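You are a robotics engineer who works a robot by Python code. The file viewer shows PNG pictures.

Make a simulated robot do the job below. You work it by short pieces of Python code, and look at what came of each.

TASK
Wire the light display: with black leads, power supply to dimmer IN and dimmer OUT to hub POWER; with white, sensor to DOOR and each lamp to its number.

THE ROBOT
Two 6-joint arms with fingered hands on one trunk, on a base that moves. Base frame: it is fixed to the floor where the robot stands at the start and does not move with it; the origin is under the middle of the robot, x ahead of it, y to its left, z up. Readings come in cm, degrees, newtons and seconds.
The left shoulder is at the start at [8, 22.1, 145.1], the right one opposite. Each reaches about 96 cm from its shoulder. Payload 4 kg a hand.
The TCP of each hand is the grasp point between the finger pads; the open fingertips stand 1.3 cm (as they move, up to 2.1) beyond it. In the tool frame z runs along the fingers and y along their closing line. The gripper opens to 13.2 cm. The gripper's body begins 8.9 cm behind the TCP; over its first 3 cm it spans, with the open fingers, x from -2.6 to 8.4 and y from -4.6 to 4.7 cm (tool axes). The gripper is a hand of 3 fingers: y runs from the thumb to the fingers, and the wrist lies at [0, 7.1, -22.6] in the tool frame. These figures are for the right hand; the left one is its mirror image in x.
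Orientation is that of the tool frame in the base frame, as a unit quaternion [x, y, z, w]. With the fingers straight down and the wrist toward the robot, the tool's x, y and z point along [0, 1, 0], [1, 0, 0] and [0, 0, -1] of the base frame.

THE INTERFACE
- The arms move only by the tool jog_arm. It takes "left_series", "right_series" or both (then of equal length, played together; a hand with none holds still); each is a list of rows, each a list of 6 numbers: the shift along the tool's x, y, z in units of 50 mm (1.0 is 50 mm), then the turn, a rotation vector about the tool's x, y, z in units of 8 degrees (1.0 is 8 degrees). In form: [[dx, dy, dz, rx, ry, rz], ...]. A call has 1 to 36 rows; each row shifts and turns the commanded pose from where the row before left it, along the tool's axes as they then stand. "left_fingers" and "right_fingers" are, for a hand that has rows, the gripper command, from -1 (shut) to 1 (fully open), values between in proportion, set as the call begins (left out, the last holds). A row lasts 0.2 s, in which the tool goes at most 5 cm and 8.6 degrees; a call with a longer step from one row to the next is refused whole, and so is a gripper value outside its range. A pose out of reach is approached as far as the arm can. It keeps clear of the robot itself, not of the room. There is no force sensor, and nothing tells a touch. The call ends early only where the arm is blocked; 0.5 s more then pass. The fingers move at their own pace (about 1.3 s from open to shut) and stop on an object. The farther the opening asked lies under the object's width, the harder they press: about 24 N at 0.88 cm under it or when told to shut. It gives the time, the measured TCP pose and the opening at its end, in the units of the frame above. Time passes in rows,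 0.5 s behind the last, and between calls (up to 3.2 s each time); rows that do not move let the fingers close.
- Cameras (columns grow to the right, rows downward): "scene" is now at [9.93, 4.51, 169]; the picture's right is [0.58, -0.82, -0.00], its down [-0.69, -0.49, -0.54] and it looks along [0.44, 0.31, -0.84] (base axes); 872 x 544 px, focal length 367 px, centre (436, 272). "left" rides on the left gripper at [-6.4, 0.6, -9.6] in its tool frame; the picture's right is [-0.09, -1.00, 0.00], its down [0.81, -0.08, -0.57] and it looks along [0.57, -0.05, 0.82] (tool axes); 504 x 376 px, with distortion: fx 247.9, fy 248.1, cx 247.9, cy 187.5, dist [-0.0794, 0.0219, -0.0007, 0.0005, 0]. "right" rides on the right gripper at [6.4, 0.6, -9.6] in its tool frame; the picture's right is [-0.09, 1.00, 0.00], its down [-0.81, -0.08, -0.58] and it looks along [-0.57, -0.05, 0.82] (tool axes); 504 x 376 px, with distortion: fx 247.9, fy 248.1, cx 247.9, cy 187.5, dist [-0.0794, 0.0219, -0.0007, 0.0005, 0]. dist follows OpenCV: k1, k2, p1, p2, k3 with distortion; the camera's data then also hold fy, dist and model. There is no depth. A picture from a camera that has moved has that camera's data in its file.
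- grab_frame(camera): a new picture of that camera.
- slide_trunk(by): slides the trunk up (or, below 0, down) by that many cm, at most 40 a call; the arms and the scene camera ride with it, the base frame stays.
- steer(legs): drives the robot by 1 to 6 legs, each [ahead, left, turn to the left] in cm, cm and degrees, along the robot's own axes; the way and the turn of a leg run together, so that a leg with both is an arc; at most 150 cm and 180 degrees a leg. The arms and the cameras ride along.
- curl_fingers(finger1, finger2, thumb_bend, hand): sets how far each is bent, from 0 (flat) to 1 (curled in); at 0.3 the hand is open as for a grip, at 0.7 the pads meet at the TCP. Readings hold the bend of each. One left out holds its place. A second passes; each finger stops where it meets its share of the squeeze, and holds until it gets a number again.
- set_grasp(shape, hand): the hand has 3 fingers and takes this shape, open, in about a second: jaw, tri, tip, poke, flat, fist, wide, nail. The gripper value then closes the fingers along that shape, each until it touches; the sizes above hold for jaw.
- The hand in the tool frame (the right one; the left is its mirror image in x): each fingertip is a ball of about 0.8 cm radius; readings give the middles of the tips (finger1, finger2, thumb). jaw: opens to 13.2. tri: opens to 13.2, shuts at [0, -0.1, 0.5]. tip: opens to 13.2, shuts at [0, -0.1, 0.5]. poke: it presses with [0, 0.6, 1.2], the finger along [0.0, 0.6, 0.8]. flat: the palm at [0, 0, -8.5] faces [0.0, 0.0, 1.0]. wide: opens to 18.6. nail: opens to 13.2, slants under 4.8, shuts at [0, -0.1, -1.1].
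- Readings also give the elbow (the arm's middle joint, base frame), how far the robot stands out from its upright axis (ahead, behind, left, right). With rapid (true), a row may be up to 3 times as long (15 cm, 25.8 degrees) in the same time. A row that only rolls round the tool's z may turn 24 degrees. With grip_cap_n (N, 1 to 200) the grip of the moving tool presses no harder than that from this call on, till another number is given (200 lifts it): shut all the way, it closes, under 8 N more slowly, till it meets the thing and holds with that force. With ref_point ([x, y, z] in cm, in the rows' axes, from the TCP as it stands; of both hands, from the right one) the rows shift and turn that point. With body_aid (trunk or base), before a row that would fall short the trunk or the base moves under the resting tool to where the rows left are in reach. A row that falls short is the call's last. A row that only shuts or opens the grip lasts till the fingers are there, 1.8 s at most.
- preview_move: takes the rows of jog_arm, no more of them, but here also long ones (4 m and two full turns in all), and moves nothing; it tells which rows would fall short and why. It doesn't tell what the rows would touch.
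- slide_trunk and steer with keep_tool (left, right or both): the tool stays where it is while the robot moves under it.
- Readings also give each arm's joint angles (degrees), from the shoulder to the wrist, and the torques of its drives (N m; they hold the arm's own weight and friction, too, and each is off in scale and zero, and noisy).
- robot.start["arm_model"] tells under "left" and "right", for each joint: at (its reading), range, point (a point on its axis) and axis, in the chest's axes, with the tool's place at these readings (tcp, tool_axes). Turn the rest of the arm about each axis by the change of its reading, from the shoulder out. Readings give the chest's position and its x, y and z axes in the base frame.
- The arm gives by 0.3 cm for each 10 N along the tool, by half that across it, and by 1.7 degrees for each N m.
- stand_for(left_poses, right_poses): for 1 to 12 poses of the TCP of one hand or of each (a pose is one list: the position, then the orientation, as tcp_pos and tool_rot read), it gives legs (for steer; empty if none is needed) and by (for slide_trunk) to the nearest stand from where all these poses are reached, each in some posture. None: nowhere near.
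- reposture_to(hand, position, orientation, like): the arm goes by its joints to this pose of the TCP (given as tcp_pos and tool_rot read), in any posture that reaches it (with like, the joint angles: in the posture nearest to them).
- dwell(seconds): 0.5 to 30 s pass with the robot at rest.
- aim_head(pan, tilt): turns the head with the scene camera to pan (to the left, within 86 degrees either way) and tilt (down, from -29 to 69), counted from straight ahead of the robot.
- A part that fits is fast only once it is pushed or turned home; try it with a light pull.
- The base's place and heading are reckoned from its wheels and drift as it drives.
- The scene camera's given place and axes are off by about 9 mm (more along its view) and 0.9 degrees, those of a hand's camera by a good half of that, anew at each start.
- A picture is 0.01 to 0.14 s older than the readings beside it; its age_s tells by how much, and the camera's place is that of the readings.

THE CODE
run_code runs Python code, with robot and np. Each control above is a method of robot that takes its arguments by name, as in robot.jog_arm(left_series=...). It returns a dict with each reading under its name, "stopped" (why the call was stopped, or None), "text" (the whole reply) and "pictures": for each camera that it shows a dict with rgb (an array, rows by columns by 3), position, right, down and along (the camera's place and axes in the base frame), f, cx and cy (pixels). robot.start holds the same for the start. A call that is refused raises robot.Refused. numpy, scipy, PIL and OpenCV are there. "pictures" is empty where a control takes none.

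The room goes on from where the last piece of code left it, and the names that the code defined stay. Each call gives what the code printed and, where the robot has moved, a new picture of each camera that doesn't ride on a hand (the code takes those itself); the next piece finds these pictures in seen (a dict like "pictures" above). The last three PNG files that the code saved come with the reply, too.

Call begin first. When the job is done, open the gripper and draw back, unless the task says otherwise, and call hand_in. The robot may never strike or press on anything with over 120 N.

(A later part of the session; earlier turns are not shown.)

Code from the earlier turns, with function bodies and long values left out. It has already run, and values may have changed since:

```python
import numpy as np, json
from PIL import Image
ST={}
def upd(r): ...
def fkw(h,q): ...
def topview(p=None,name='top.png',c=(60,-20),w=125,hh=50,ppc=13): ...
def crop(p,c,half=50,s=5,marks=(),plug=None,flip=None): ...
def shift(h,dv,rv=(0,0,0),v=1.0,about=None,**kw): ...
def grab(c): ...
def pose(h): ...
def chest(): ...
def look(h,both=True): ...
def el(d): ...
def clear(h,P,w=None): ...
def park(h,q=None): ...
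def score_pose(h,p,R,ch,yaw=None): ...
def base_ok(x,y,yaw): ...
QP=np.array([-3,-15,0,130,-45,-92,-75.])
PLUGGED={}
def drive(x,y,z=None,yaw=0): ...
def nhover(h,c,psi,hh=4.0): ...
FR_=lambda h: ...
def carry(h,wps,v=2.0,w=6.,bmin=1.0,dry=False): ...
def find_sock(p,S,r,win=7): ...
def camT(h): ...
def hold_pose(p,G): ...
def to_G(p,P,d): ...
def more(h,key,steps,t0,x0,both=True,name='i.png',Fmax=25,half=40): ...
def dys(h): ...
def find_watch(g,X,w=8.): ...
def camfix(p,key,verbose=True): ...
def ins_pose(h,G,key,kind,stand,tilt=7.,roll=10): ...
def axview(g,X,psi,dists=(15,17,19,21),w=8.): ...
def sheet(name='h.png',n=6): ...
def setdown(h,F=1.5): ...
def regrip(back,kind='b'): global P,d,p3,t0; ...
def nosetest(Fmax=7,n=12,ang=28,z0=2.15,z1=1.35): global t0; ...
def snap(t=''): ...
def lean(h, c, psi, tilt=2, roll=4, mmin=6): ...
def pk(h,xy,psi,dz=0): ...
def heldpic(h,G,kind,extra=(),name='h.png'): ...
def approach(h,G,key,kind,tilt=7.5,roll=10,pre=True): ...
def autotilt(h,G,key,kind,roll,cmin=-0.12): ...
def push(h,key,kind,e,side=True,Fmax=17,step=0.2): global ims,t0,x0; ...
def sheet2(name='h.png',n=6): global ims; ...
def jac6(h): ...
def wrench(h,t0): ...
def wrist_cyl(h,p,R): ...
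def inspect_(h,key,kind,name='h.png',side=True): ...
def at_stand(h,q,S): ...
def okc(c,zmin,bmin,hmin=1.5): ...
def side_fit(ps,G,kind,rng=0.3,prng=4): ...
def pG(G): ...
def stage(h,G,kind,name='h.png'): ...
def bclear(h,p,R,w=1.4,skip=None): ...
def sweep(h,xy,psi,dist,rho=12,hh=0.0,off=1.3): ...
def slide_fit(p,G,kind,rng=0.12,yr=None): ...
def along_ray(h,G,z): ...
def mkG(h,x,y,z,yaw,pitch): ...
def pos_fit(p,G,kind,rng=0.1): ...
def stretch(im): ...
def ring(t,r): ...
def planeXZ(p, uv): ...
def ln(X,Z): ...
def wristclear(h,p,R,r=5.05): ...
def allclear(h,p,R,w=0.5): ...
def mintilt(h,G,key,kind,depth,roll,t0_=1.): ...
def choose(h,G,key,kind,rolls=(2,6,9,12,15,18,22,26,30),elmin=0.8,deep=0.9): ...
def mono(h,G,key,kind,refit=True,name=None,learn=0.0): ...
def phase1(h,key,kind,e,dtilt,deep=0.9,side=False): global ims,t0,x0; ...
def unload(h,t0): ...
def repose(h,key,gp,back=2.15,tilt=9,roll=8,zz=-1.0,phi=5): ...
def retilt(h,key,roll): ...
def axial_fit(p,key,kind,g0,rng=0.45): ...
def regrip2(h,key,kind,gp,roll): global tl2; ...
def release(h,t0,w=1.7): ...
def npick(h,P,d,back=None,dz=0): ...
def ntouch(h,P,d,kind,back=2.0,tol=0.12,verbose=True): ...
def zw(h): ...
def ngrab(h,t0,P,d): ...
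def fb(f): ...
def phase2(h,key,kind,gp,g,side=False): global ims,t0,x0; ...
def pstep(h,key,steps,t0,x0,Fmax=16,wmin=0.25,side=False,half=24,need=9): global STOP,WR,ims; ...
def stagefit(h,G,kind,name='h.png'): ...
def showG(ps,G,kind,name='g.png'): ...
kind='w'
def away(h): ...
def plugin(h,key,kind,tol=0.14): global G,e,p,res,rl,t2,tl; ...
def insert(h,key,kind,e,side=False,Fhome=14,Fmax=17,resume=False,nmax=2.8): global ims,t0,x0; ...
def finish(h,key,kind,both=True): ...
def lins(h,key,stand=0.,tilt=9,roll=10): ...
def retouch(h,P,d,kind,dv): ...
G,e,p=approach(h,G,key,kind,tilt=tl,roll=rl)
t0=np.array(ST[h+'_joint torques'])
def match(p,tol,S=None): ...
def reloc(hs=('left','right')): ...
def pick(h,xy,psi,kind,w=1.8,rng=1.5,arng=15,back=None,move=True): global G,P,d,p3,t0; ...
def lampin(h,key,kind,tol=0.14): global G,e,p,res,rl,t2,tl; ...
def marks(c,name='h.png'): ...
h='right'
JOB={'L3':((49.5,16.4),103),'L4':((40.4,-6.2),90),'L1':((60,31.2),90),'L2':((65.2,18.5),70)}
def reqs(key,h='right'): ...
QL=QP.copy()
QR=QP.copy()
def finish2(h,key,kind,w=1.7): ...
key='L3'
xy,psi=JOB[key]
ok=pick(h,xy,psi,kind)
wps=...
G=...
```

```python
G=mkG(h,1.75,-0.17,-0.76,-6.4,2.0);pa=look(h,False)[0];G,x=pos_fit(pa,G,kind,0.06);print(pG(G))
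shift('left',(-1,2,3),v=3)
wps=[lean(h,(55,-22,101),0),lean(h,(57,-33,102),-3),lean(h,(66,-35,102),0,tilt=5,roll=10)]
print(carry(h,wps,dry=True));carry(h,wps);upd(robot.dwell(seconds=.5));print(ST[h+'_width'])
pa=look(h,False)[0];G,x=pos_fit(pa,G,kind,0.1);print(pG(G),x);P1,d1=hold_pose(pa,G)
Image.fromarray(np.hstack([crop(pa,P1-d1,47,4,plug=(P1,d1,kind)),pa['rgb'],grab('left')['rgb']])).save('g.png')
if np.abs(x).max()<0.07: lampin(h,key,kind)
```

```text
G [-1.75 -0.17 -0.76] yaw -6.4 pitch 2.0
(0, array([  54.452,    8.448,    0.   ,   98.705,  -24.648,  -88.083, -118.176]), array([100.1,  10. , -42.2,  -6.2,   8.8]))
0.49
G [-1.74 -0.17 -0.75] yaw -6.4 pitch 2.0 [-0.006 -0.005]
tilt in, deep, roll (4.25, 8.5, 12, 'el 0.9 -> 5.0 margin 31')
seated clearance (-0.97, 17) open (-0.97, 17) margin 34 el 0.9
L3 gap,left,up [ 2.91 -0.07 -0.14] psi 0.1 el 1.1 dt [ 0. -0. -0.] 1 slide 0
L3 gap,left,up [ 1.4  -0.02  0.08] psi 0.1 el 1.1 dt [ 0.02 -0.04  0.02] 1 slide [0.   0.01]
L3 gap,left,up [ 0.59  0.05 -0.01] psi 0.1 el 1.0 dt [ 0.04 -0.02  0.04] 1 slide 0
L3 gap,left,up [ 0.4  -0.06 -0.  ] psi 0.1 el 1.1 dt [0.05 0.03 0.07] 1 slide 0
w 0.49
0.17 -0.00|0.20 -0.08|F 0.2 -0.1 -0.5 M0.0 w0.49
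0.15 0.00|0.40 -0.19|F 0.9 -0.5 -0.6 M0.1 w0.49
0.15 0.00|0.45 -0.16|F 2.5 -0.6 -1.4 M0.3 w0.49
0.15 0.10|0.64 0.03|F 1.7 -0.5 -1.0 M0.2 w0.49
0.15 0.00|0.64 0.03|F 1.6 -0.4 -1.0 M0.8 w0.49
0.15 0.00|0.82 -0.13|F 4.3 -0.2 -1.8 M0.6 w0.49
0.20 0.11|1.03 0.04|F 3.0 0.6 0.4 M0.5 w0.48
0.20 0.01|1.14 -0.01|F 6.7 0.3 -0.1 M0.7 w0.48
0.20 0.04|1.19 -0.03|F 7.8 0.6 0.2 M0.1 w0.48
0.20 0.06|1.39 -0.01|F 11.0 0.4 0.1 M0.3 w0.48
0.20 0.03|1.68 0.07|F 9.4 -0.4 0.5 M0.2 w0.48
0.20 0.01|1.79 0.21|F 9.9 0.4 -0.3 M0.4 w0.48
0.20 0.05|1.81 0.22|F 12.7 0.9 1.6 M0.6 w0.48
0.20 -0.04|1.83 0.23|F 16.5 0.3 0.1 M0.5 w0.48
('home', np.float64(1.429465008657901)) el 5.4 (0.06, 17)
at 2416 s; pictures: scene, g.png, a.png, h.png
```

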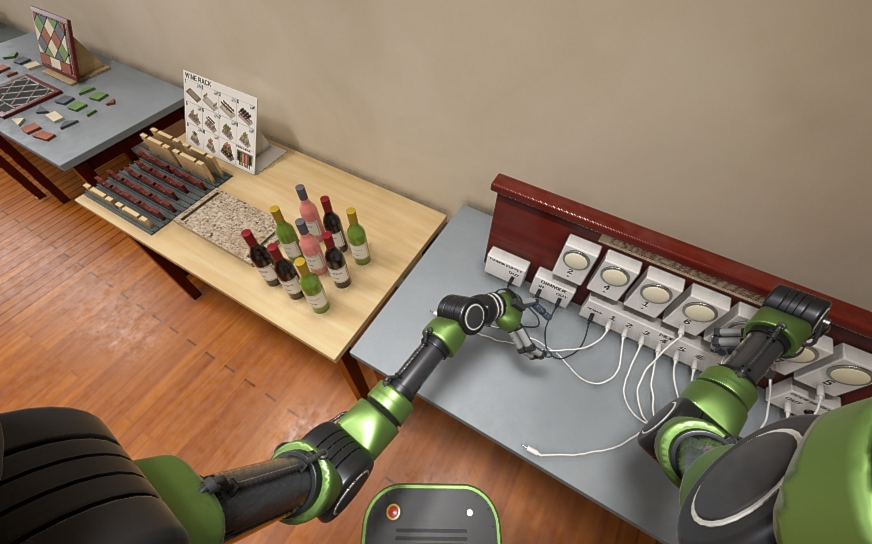

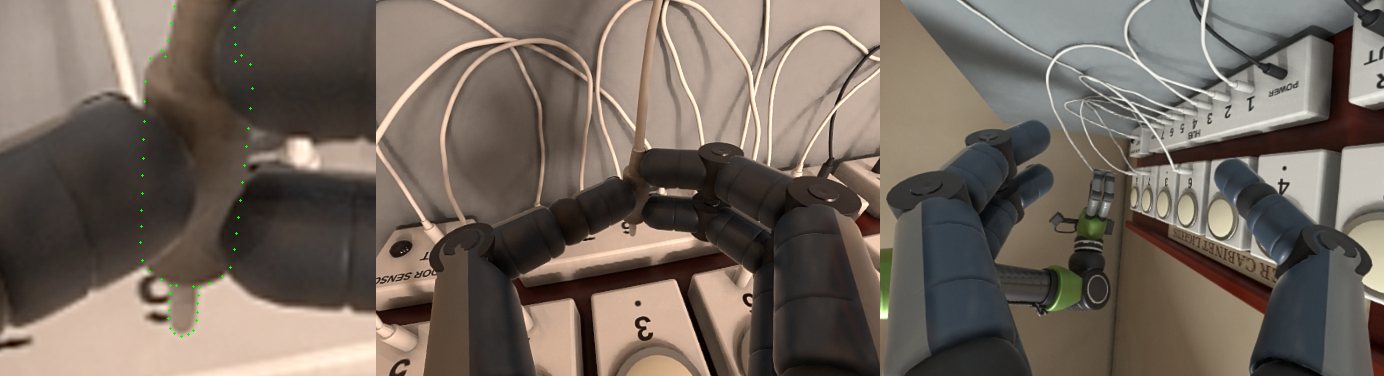

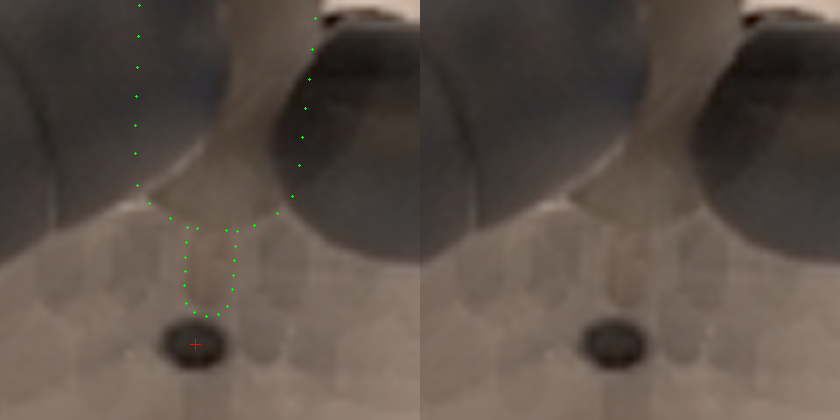

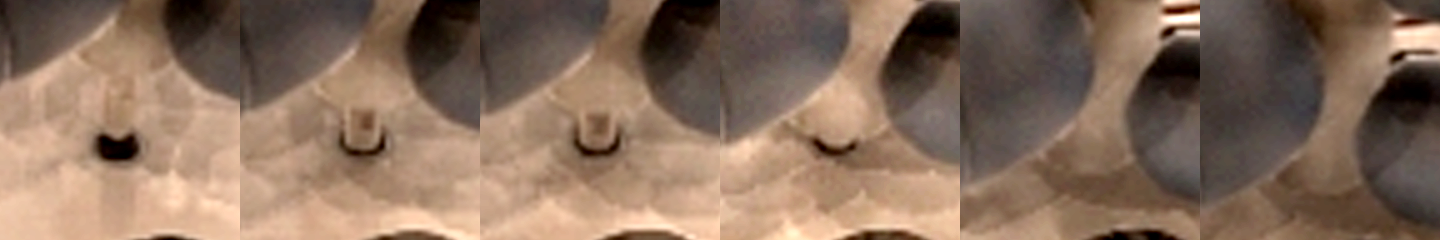

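```python
p=finish2(h,key,kind)
```

```text
unloaded [-1.4  1.1  0.6]
at 2435 s; pictures: scene, h.png, top.png
```

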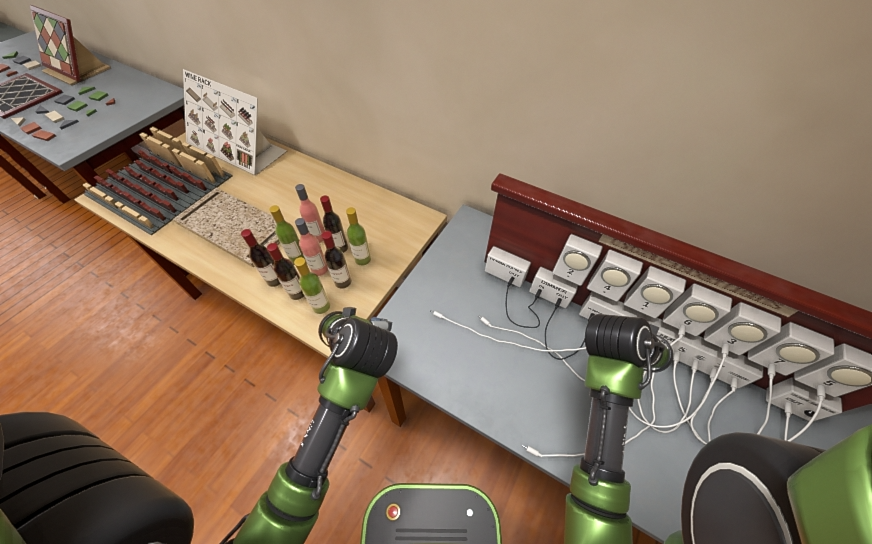

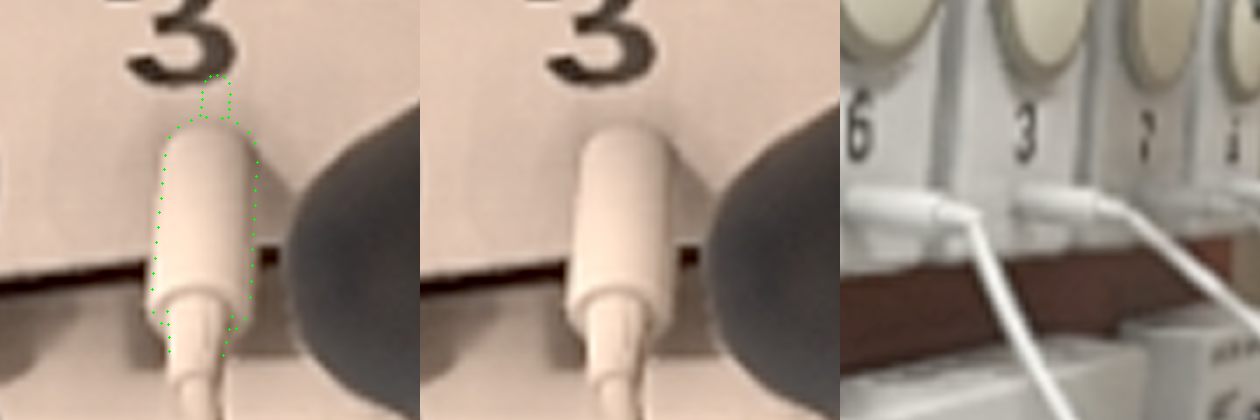

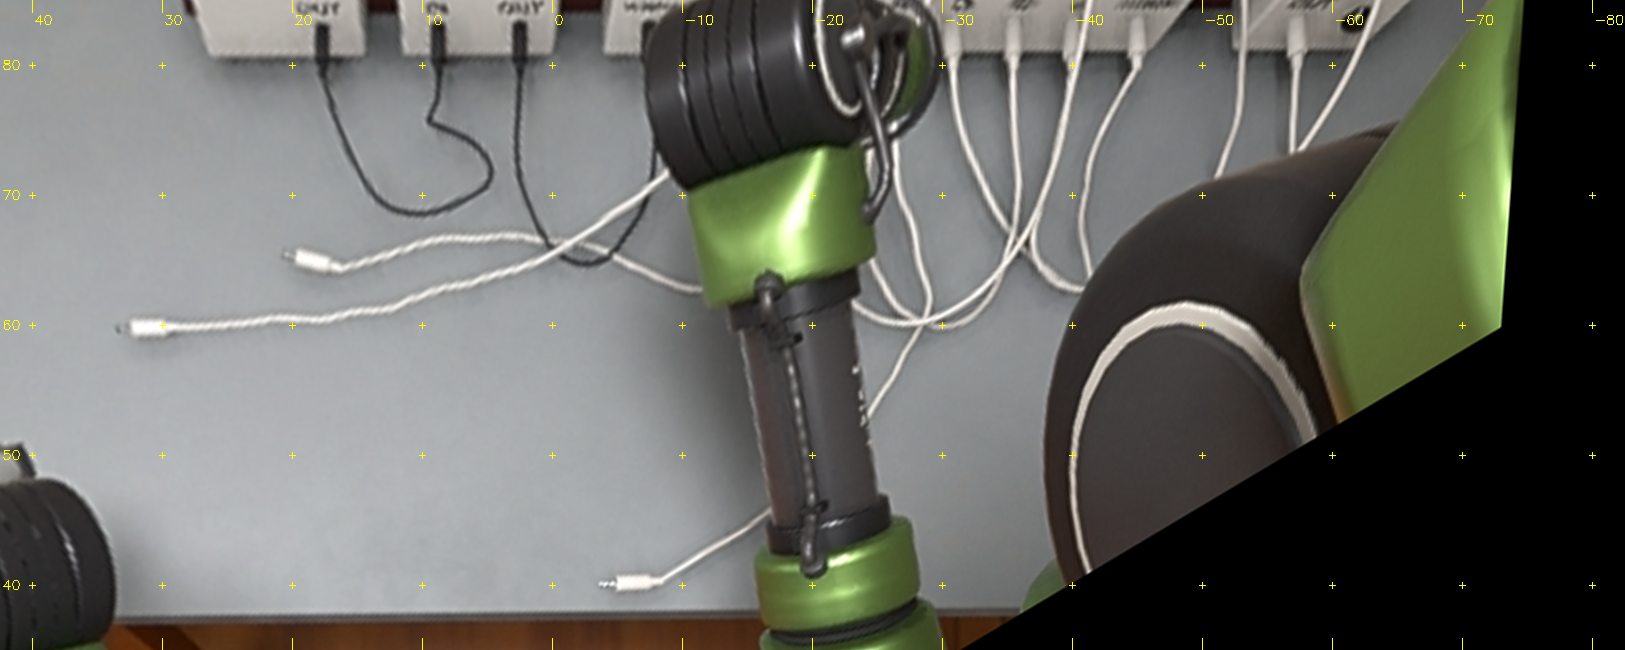

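```python
key='L1';xy,psi=JOB[key]
print([round(score_pose(*r,chest()[0])[0]) for r in reqs(key)])
QL2=QP.copy();QL2[0]=-25;QL2[1]=-35;QL2[3]=138;print(fkw('left',QL2)[0],clear('left',[fkw('left',QL2)[:2]]))
print(clear('right',[pk(h,xy,psi)[1:],nhover(h,xy,psi)]))
```

```text
[19, 22, 28, 20]
[ 23.557  35.337 104.612] [200.   53.2  14.8 -99.   29.7]
[85.3 13.  -5.7 34.2  6.9]
at 2435 s; pictures: none, as the robot has not moved
```

```python
ok=pick(h,xy,psi,kind)
wps=[lean(h,(60,30,91),90),lean(h,(58,20,96),82),lean(h,(56,8,100),58),lean(h,(57,-4,102),28),lean(h,(60,-12,103),0,tilt=5,roll=8)]
print(carry(h,wps,dry=True))
if ok: carry(h,wps);print(ST[h+'_width']);G=stage(h,G,kind,'s.png')
```

```text
plug [59.46 32.2  85.66] psi 92.4 fit 30 clear (13.55, 2) margin 22
touch F [-1.7  2.5 -5.3] z [86.08 86.11 86.  ] back 1.22 lat -0.10 dpsi -2.4 fit 28
touch F [-1.   1.4 -6.1] z [86.16 86.2  86.12] back 1.61 lat 0.00 dpsi -2.2 fit 26
touch F [-0.2  2.  -4.5] z [86.17 86.2  86.01] back 1.65 lat -0.07 dpsi -2.4 fit 27
shut w 0.64 up w 0.48 dy 2.01 1.97
G [-1.74 -0.2  -0.6 ] yaw -4.2 pitch 2.6
OK
(0, array([  20.035,   -5.016,    0.   ,  115.508,  -34.294, -106.743,  -91.746]), array([ 90.1,  13.3, -22.1,  33.5,   7.7]))
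0.43
watch (24, 75, -0.8, 0, 56) m 10 [99.8  8.6 -2.3 25.5  5.1]
prior G [-1.82 -0.18 -0.54] yaw -4.2 pitch 2.6 | side G [-1.6  -0.17 -0.77] yaw -4.4 pitch -0.1 [-0.32 -2.7   0.03] fit 9 w 0.43
at 2473 s; pictures: scene, h.png, s.png
```

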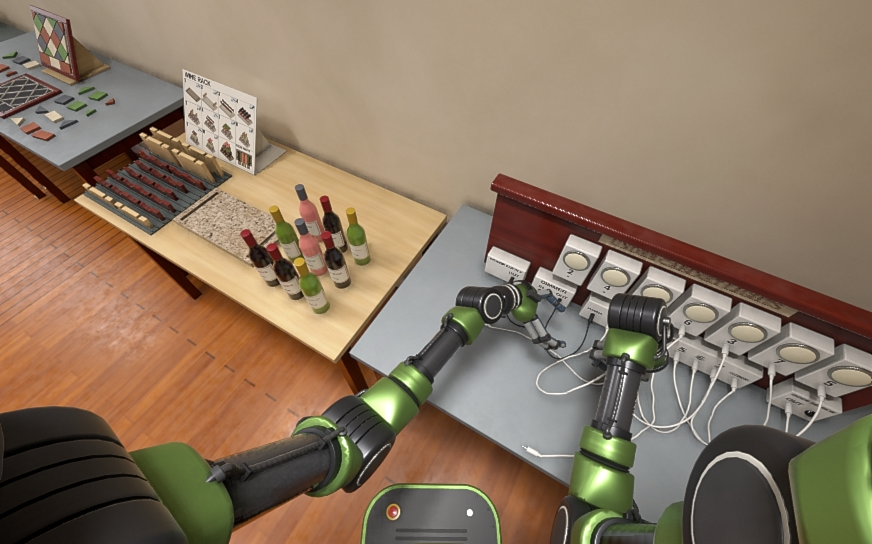

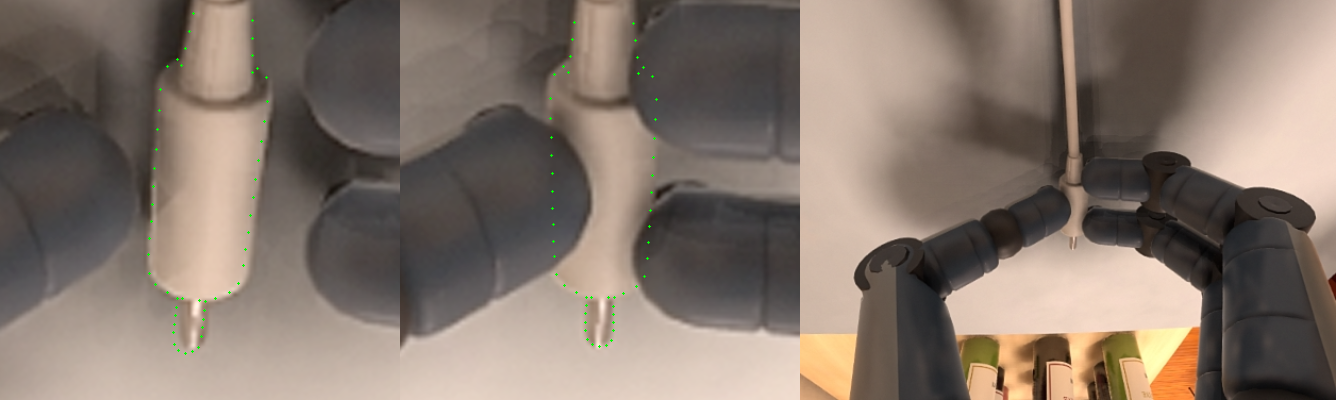

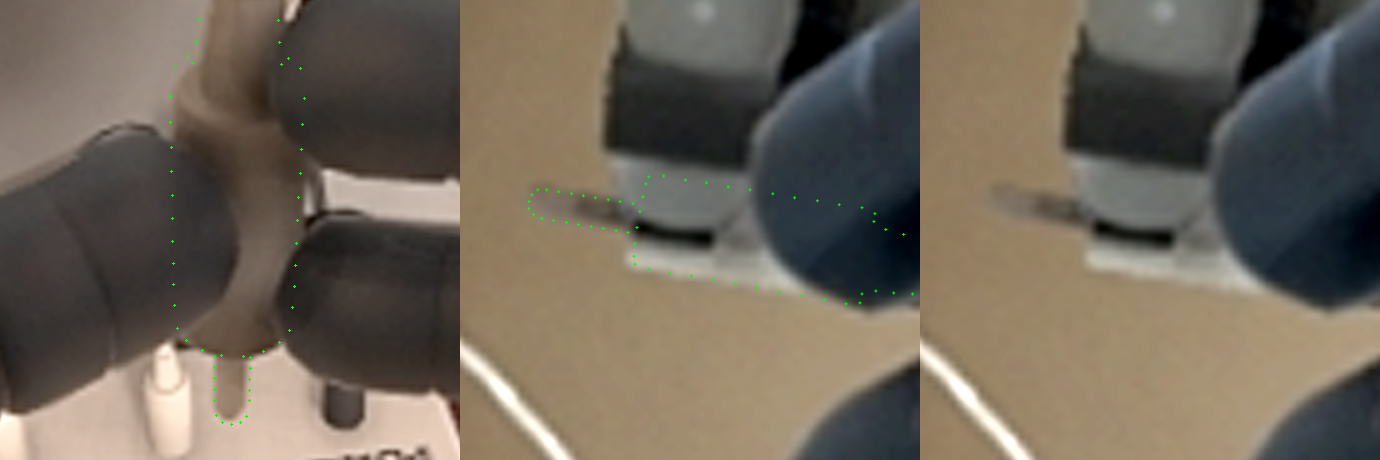

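```python
G=mkG(h,1.68,-0.17,-0.69,-5.2,1.7);pa=look(h,False)[0];G,x=pos_fit(pa,G,kind,0.06);print(pG(G))
shift('left',(0,4,2),v=3)
carry(h,[lean(h,(67,-15,102),0,tilt=5,roll=10)]);lampin(h,key,kind)
```

```text
G [-1.68 -0.17 -0.69] yaw -5.2 pitch 1.7
tilt in, deep, roll (3.75, 8.75, 12, 'el 0.9 -> 5.8 margin 19')
seated clearance (-1.1, 17) open (-1.1, 17) margin 22 el 0.9
L1 gap,left,up [ 2.85 -0.04  0.13] psi -0.5 el 0.8 dt [-0.03  0.09 -0.02] 1 slide 0
L1 gap,left,up [ 1.31  0.01 -0.05] psi -0.4 el 0.7 dt [ 0.11 -0.03  0.14] 1 slide [-0.01  0.02]
L1 gap,left,up [ 0.76  0.03 -0.09] psi -0.4 el 0.7 dt [ 0.   -0.02 -0.  ] 1 slide 0
L1 gap,left,up [ 0.26 -0.01  0.02] psi -0.4 el 0.9 dt [ 0.05 -0.04  0.05] 1 slide 0
w 0.43
0.17 0.02|0.26 0.15|F 0.3 -0.1 -0.2 M0.9 w0.43
0.15 0.00|0.31 0.22|F 0.5 0.2 -0.2 M0.9 w0.43
0.15 0.00|0.38 0.04|F 1.3 0.1 -1.0 M0.9 w0.43
0.15 0.00|0.58 0.15|F 0.6 0.5 1.1 M0.9 w0.49
0.20 0.00|0.67 0.21|F 3.2 -0.1 0.0 M1.0 w0.47
0.20 0.03|1.08 0.16|F 3.2 1.4 0.1 M1.0 w0.47
('part', np.float64(0.8229148222021958)) el 1.7 (-0.14, 17)
at 2487 s; pictures: scene, a.png, h.png
```

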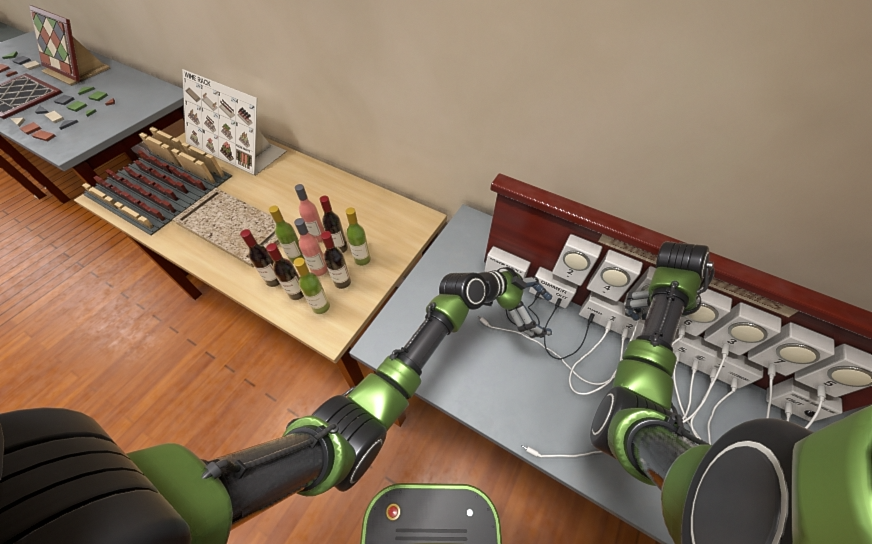

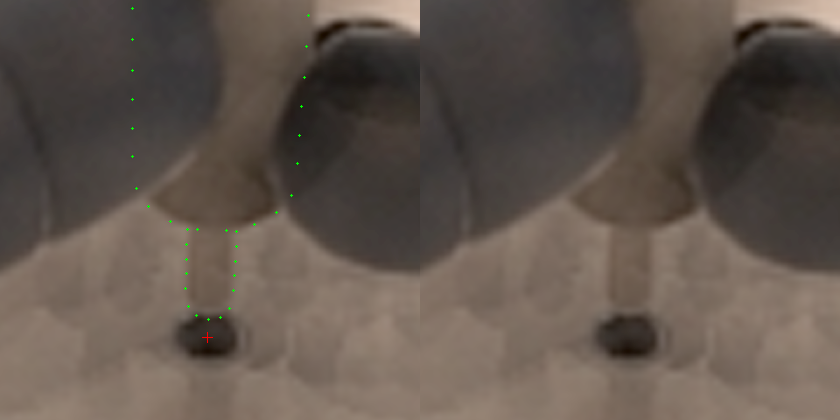

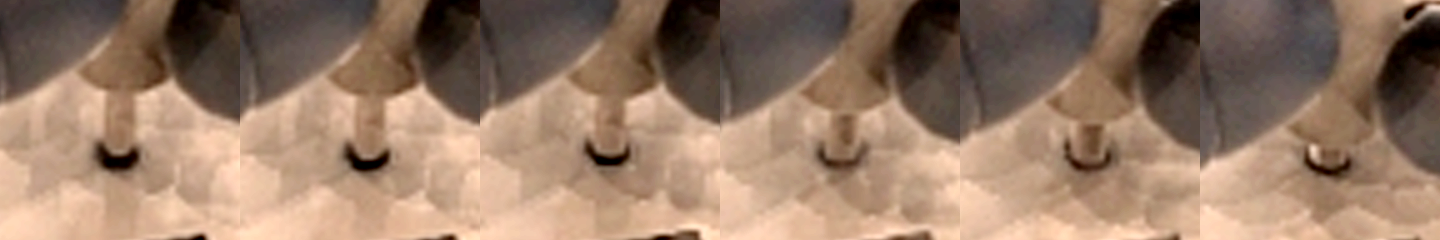

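```python
res=insert(h,key,kind,e,resume=True,nmax=5);print(res,'el %.1f'%el(pose(h)[1]@G[1]),allclear(h,*pose(h)));sheet2()
```

```text
0.20 0.00|1.13 0.15|F 4.9 1.1 1.0 M0.9 w0.46
0.20 -0.01|1.11 0.05|F 7.4 0.6 -1.5 M0.7 w0.46
0.05 0.14|1.22 0.16|F 8.6 1.0 1.0 M0.5 w0.46
0.20 -0.01|1.35 0.08|F 10.2 0.2 -0.3 M0.6 w0.45
0.20 0.05|1.34 0.12|F 11.7 0.3 1.1 M0.6 w0.46
0.20 -0.01|1.68 0.21|F 9.4 0.1 -0.2 M0.7 w0.46
0.20 0.04|1.81 0.16|F 12.5 0.7 0.2 M0.8 w0.46
0.20 0.02|1.83 0.15|F 16.8 0.8 1.2 M1.0 w0.46
('home', np.float64(1.5743982380216472)) el 6.4 (0.0, 10)
at 2495 s; pictures: scene, h.png
```

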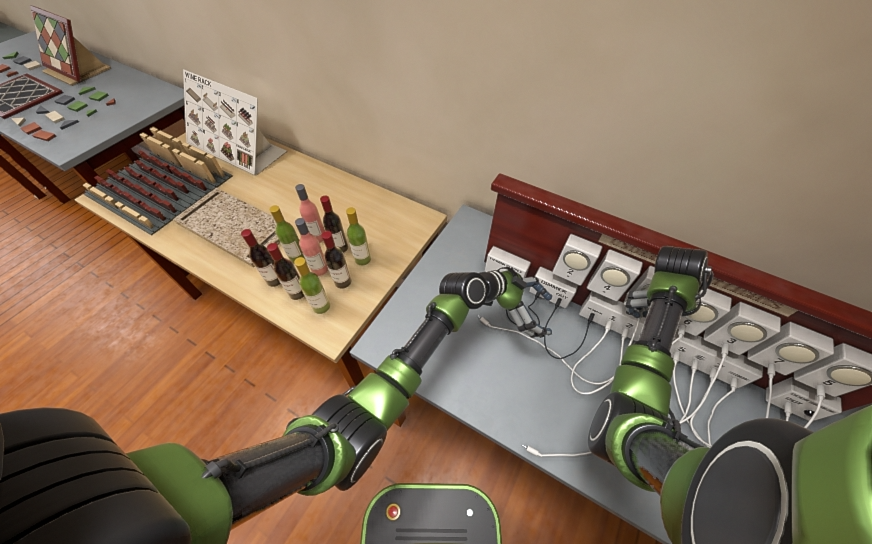

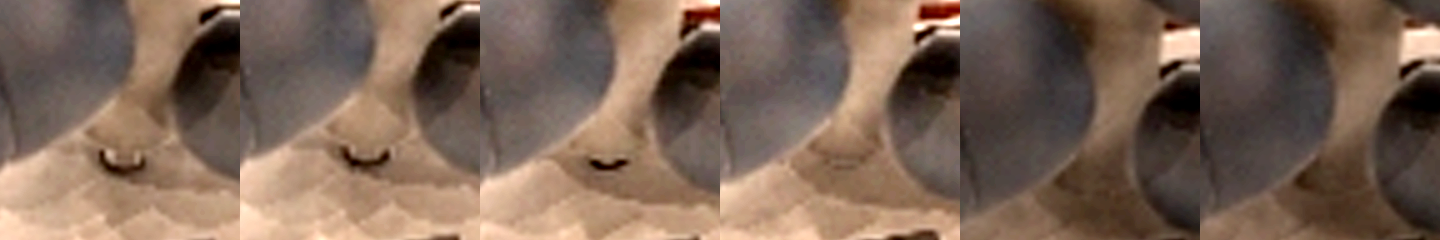

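```python
p=finish2(h,key,kind)
```

```text
unloaded [-0.2  0.6  2.2]
at 2512 s; pictures: scene, h.png, top.png
```

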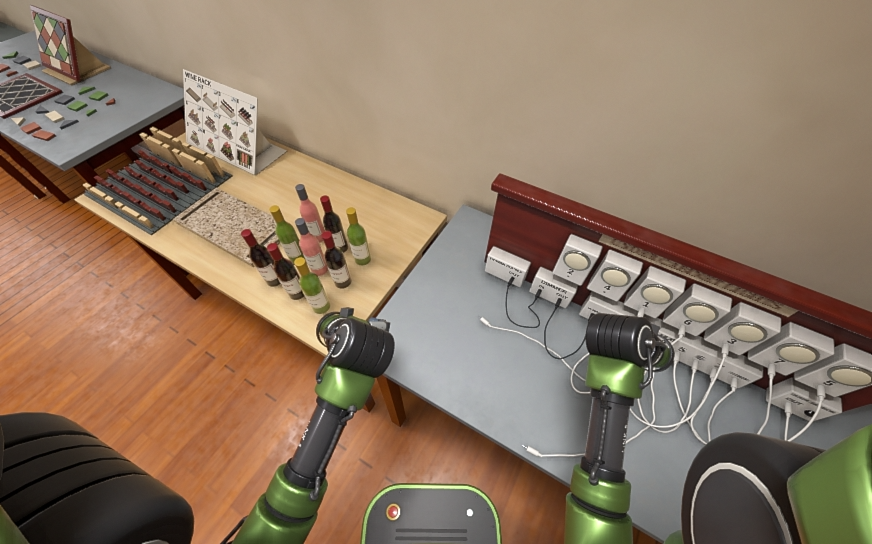

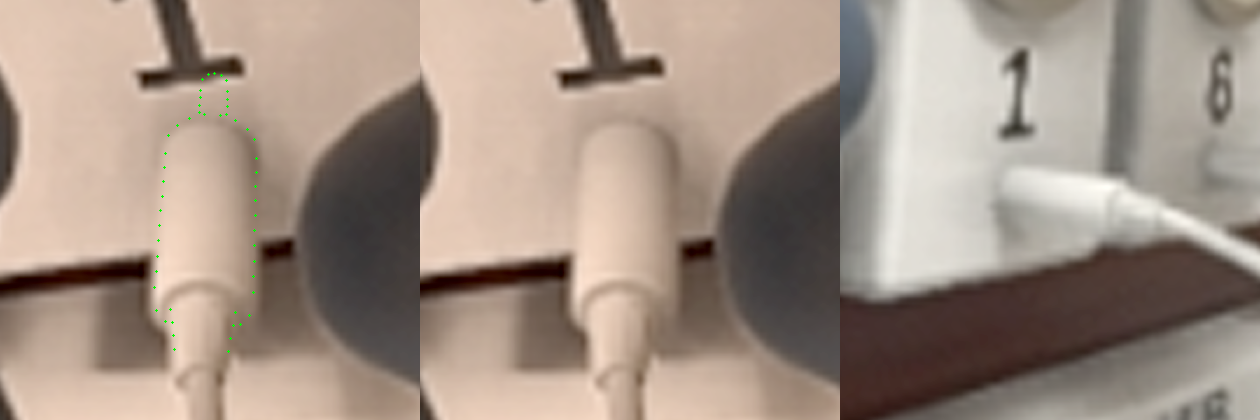

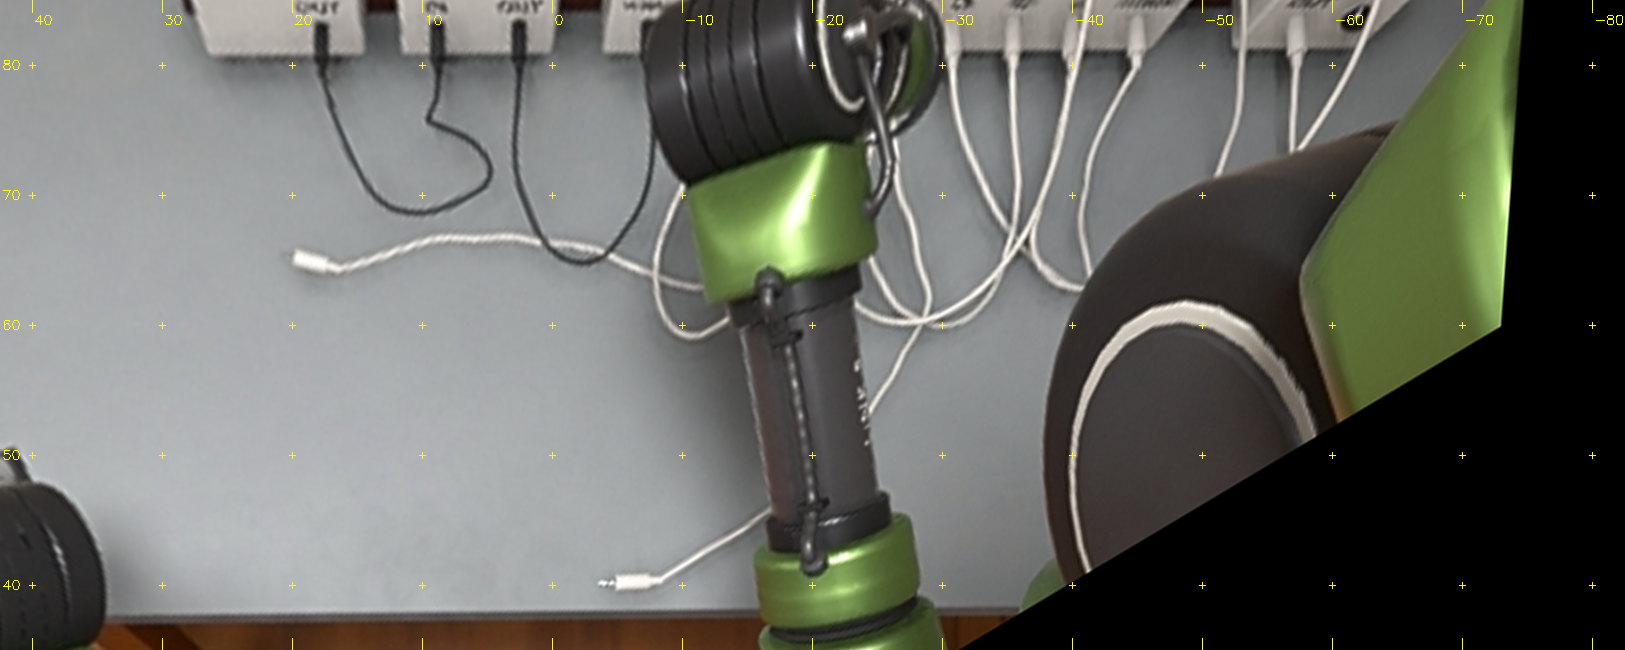

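```python
key='L2';xy,psi=JOB[key];psi=72
ok=pick(h,xy,psi,kind)
wps=[lean(h,(63,19,89),78),lean(h,(53,19.5,89.5),100),lean(h,(53,14,97),80),lean(h,(56,7,101),40),lean(h,(60,0,103),0,tilt=5,roll=8)]
print(carry(h,wps,dry=True))
if ok: carry(h,wps);print(ST[h+'_width']);G=stage(h,G,kind,'s.png')
```

```text
plug [64.9  19.82 85.66] psi 75.2 fit 33 clear (3.31, 2) margin 35
touch F [-0.8  1.1 -3.8] z [86.2  86.29 86.17] back 1.58 lat 0.05 dpsi -0.2 fit 31
touch F [-1.3  0.8 -4. ] z [86.29 86.39 86.34] back 1.70 lat -0.09 dpsi -0.4 fit 30
shut w 0.75 up w 0.66 dy 2.06 2.07
G [-1.71 -0.25 -0.8 ] yaw -4.9 pitch 2.6
OK
(0, array([   0.909,   -6.181,    0.   ,  115.609,  -33.894, -105.996,  -68.521]), array([ 88.1,   5.9, -21.6,  23.7,  10.6]))
0.57
watch (21, 75, 1.5, 0, 50) m 9 [101.2  11.    6.6  30.6   2.2]
prior G [-1.76 -0.29 -0.63] yaw -4.9 pitch 2.6 | side G [-1.89 -0.31 -0.48] yaw -4.9 pitch 1.8 [ 0.2  -0.8  -0.03] fit 12 w 0.56
at 2547 s; pictures: scene, h.png, s.png
```

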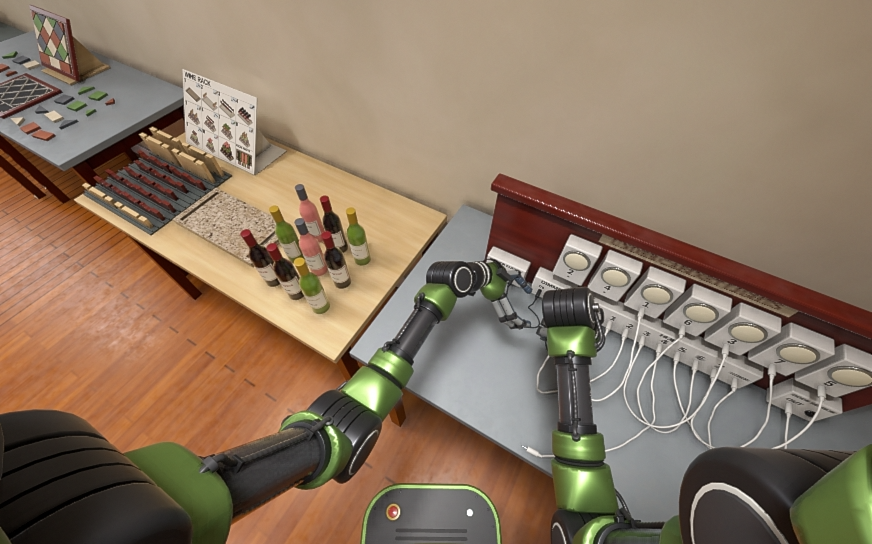

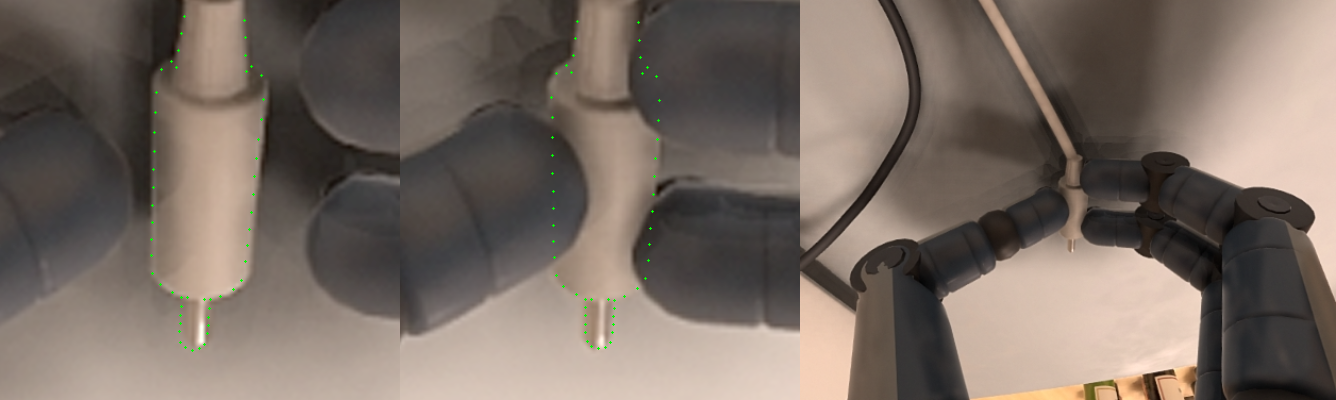

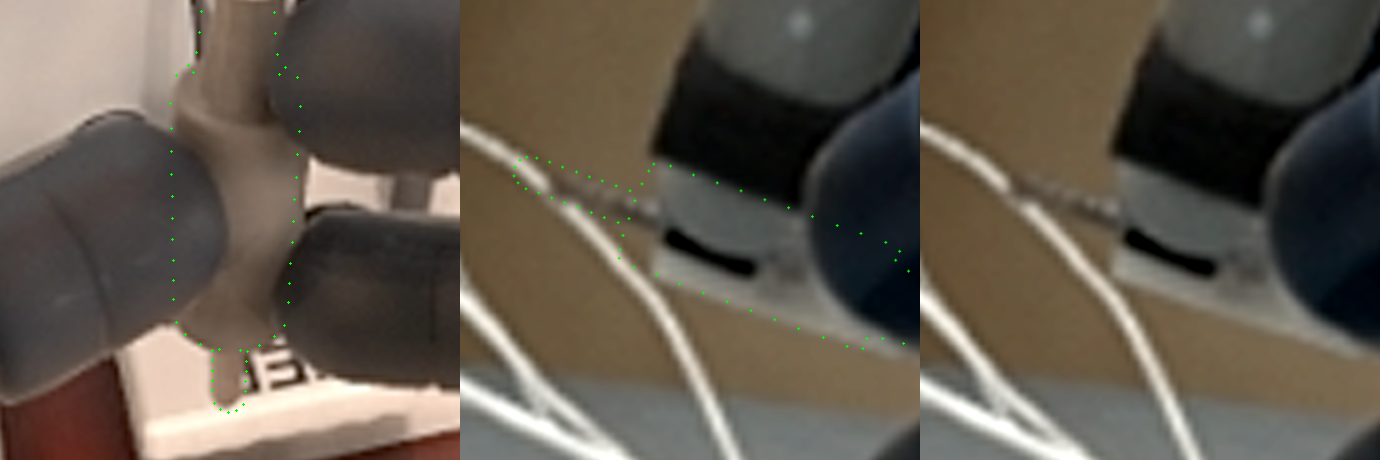

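```python
G=mkG(h,1.69,-0.29,-0.71,-5.6,3.0);pa=look(h,False)[0];G,x=pos_fit(pa,G,kind,0.06);print(pG(G))
shift('left',(-2,7,3),v=3);print(clear('left',[pose('left')]))
carry(h,[lean(h,(67,3,102),0,tilt=5,roll=10)])
tl,t2,rl=choose(h,G,key,kind,deep=1.2,rolls=(6,9,12,15,18));w0=ST[h+'_width']
G,e,p=approach(h,G,key,kind,tilt=tl,roll=rl)
if abs(e[1])<0.14 and abs(e[2])<0.14:
    res=insert(h,key,kind,e,nmax=5);print(res,'el %.1f'%el(pose(h)[1]@G[1]),allclear(h,*pose(h)));sheet2()
```

```text
G [-1.68 -0.27 -0.7 ] yaw -5.6 pitch 3.0
[104.   13.7  13.4  37.4   7.8]
tilt in, deep, roll (5.5, 9.0, 15, 'el 1.0 -> 4.3 margin 13')
seated clearance (-0.85, 17) open (-0.85, 17) margin 17 el 1.0
L2 gap,left,up [ 3.18 -0.2   0.02] psi -0.0 el 1.2 dt [ 0.   -0.07 -0.02] 1 slide 0
L2 gap,left,up [ 1.34  0.04 -0.01] psi -0.0 el 1.2 dt [-0.01  0.03  0.  ] 1 slide [-0.02  0.02]
L2 gap,left,up [ 0.55 -0.01 -0.02] psi -0.1 el 1.3 dt [-0.   -0.07 -0.03] 1 slide 0
L2 gap,left,up [ 0.33 -0.06 -0.04] psi -0.0 el 1.3 dt [0.01 0.03 0.03] 1 slide 0
w 0.51
0.17 -0.04|0.09 -0.02|F 0.6 0.1 -0.5 M0.7 w0.52
0.15 0.00|0.36 -0.05|F 1.0 0.1 -0.4 M0.3 w0.52
0.15 0.00|0.41 -0.03|F 2.1 -0.2 -1.0 M0.7 w0.51
0.15 0.00|0.64 0.14|F 1.9 -1.0 -1.4 M0.2 w0.52
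0.20 0.00|0.68 0.12|F 2.3 -0.9 -1.3 M0.7 w0.57
0.20 0.09|0.98 0.05|F 2.5 -0.4 -1.0 M0.9 w0.57
0.20 0.08|1.07 0.10|F 3.1 -0.4 0.9 M0.5 w0.57
0.20 -0.00|1.07 0.05|F 6.8 0.2 -0.8 M1.0 w0.57
0.20 0.11|1.30 0.15|F 8.2 0.0 0.7 M0.6 w0.57
0.20 0.00|1.39 0.15|F 10.6 0.5 0.1 M0.7 w0.53
0.20 0.03|1.69 0.18|F 9.2 -0.0 0.1 M0.7 w0.50
0.20 0.03|1.74 0.18|F 11.2 -0.7 0.2 M0.6 w0.50
0.20 0.03|1.76 0.21|F 15.2 -0.7 0.9 M0.6 w0.50
('home', np.float64(1.4285603629960848)) el 4.9 (0.06, 17)
at 2566 s; pictures: scene, a.png, h.png
```

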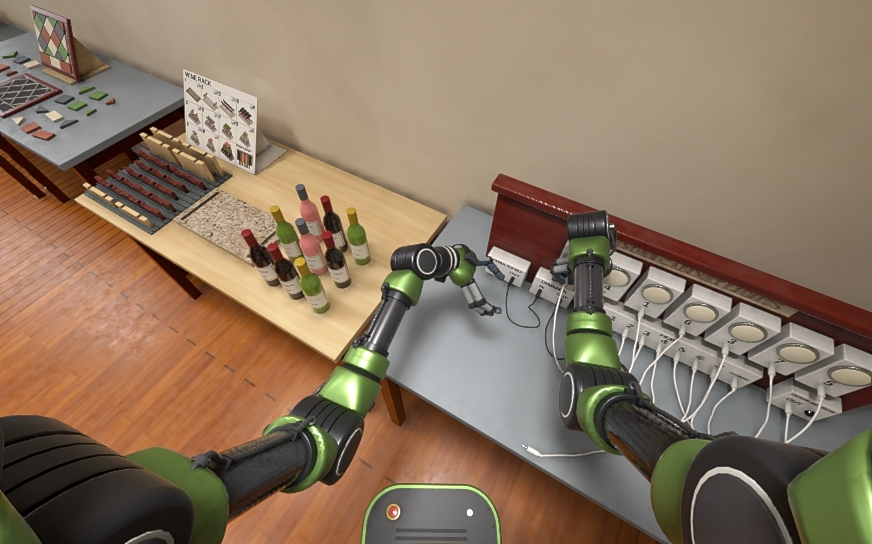

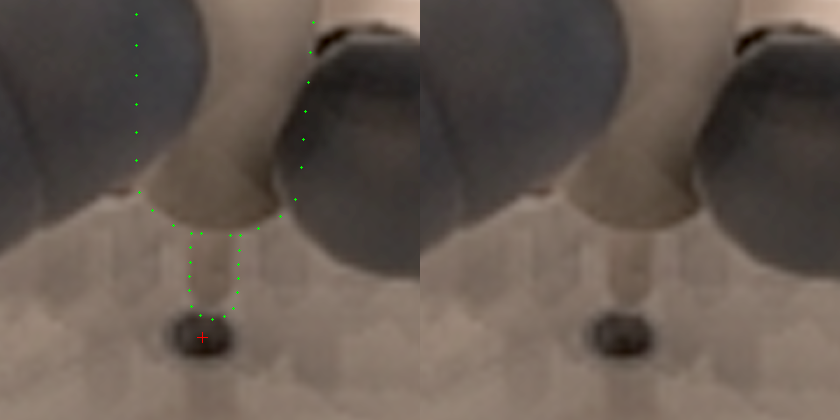

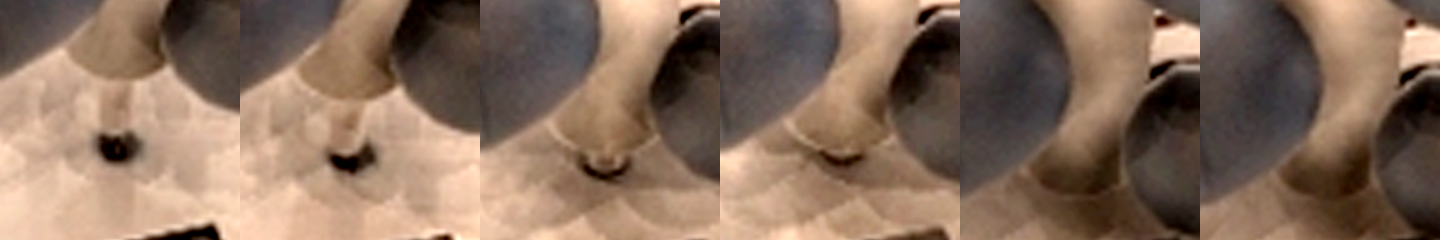

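```python
p=finish2(h,key,kind)
```

```text
unloaded [ 0.3 -0.4  2.3]
at 2583 s; pictures: scene, h.png, top.png
```

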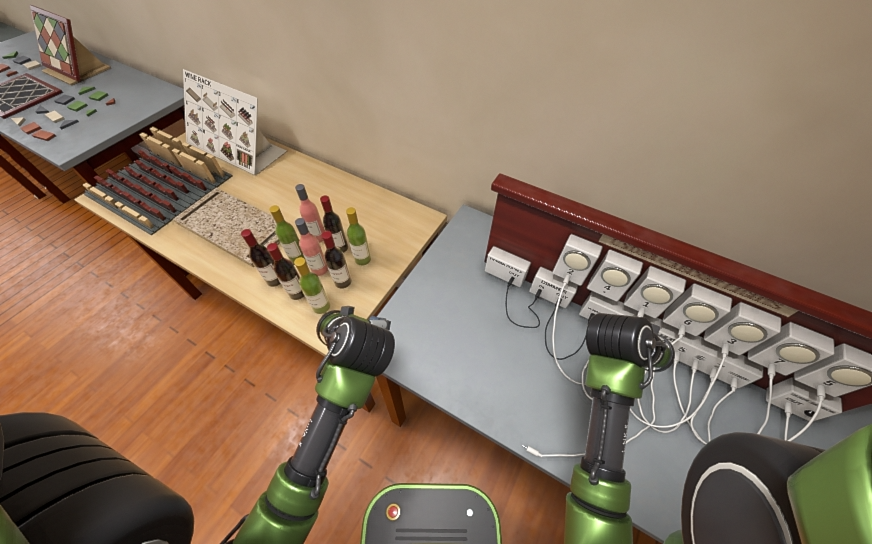

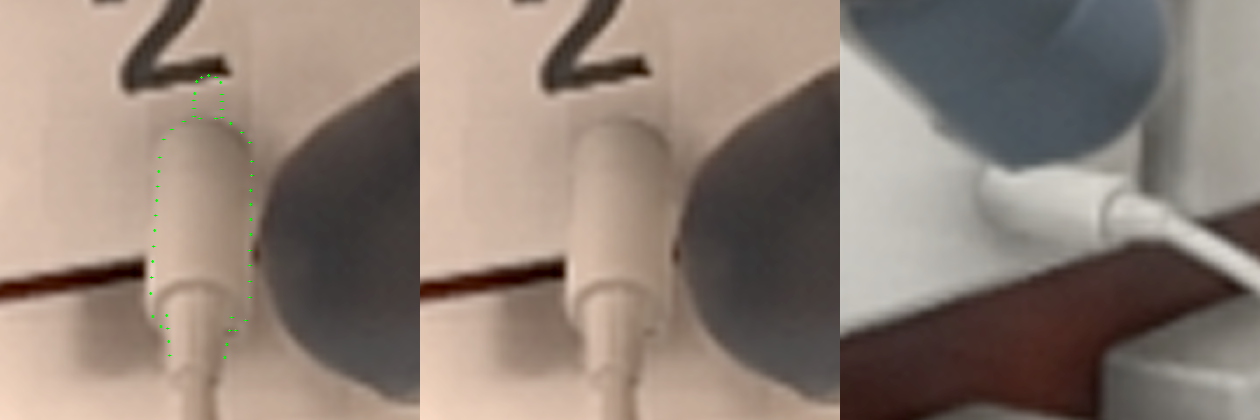

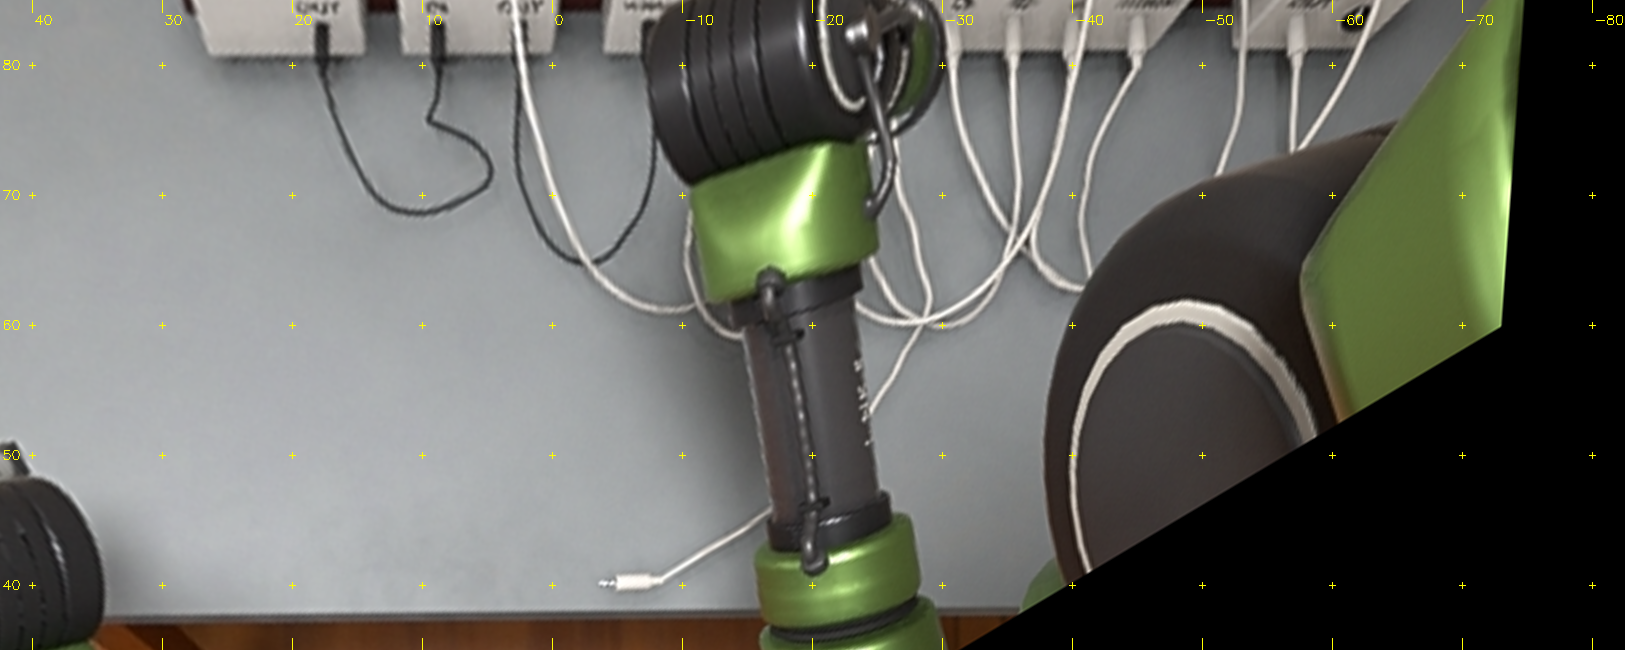

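```python
key='L4';JOB[key]=((40.3,-6.2),90);xy,psi=JOB[key]
for st_ in [(7,1,154,30.3),(7,-4,154,30.3),(7,-7,154,30.3),(7,-10,154,30.3)]: print(st_,[round(score_pose(*r,st_[:3],st_[3])[0]) for r in reqs(key)])
drive(7,-7,154,30.3);upd(robot.dwell(seconds=.5));marks('right','a.png')
ok=pick(h,xy,psi,kind)
wps=[lean(h,(41.5,-6.5,91),90),lean(h,(46,-6,95),78),lean(h,(52,-4,99),52),lean(h,(57,-4,102),25),lean(h,(60,-5,104),0,tilt=5,roll=8)]
print(carry(h,wps,dry=True))
```

```text
(7, 1, 154, 30.3) [8, 5, 23, 15]
(7, -4, 154, 30.3) [12, 10, 22, 14]
(7, -7, 154, 30.3) [16, 13, 21, 13]
(7, -10, 154, 30.3) [18, 17, 20, 12]
chest [  7.   -6.7 154.1] 30.3
plug [39.92 -4.66 85.66] psi 93.1 fit 30 clear (28.04, 2) margin 16
touch F [-2.1  0.4 -6. ] z [86.19 86.24 86.04] back 1.57 lat 0.23 dpsi 0.4 fit 25
touch F [ 0.1  1.  -4.2] z [86.21 86.26 86.09] back 1.72 lat -0.10 dpsi 0.3 fit 23
shut w 0.55 up w 0.55 dy 1.98 1.91
G [-1.77 -0.2  -0.82] yaw -5.9 pitch 2.7
OK
(0, array([  -3.547,   -5.577,    0.   ,  116.209,  -33.404, -105.987,  -63.2  ]), array([ 90.1,  15.3, -41.7,   5.2,  18.7]))
at 2606 s; pictures: scene, a.png, h.png
```

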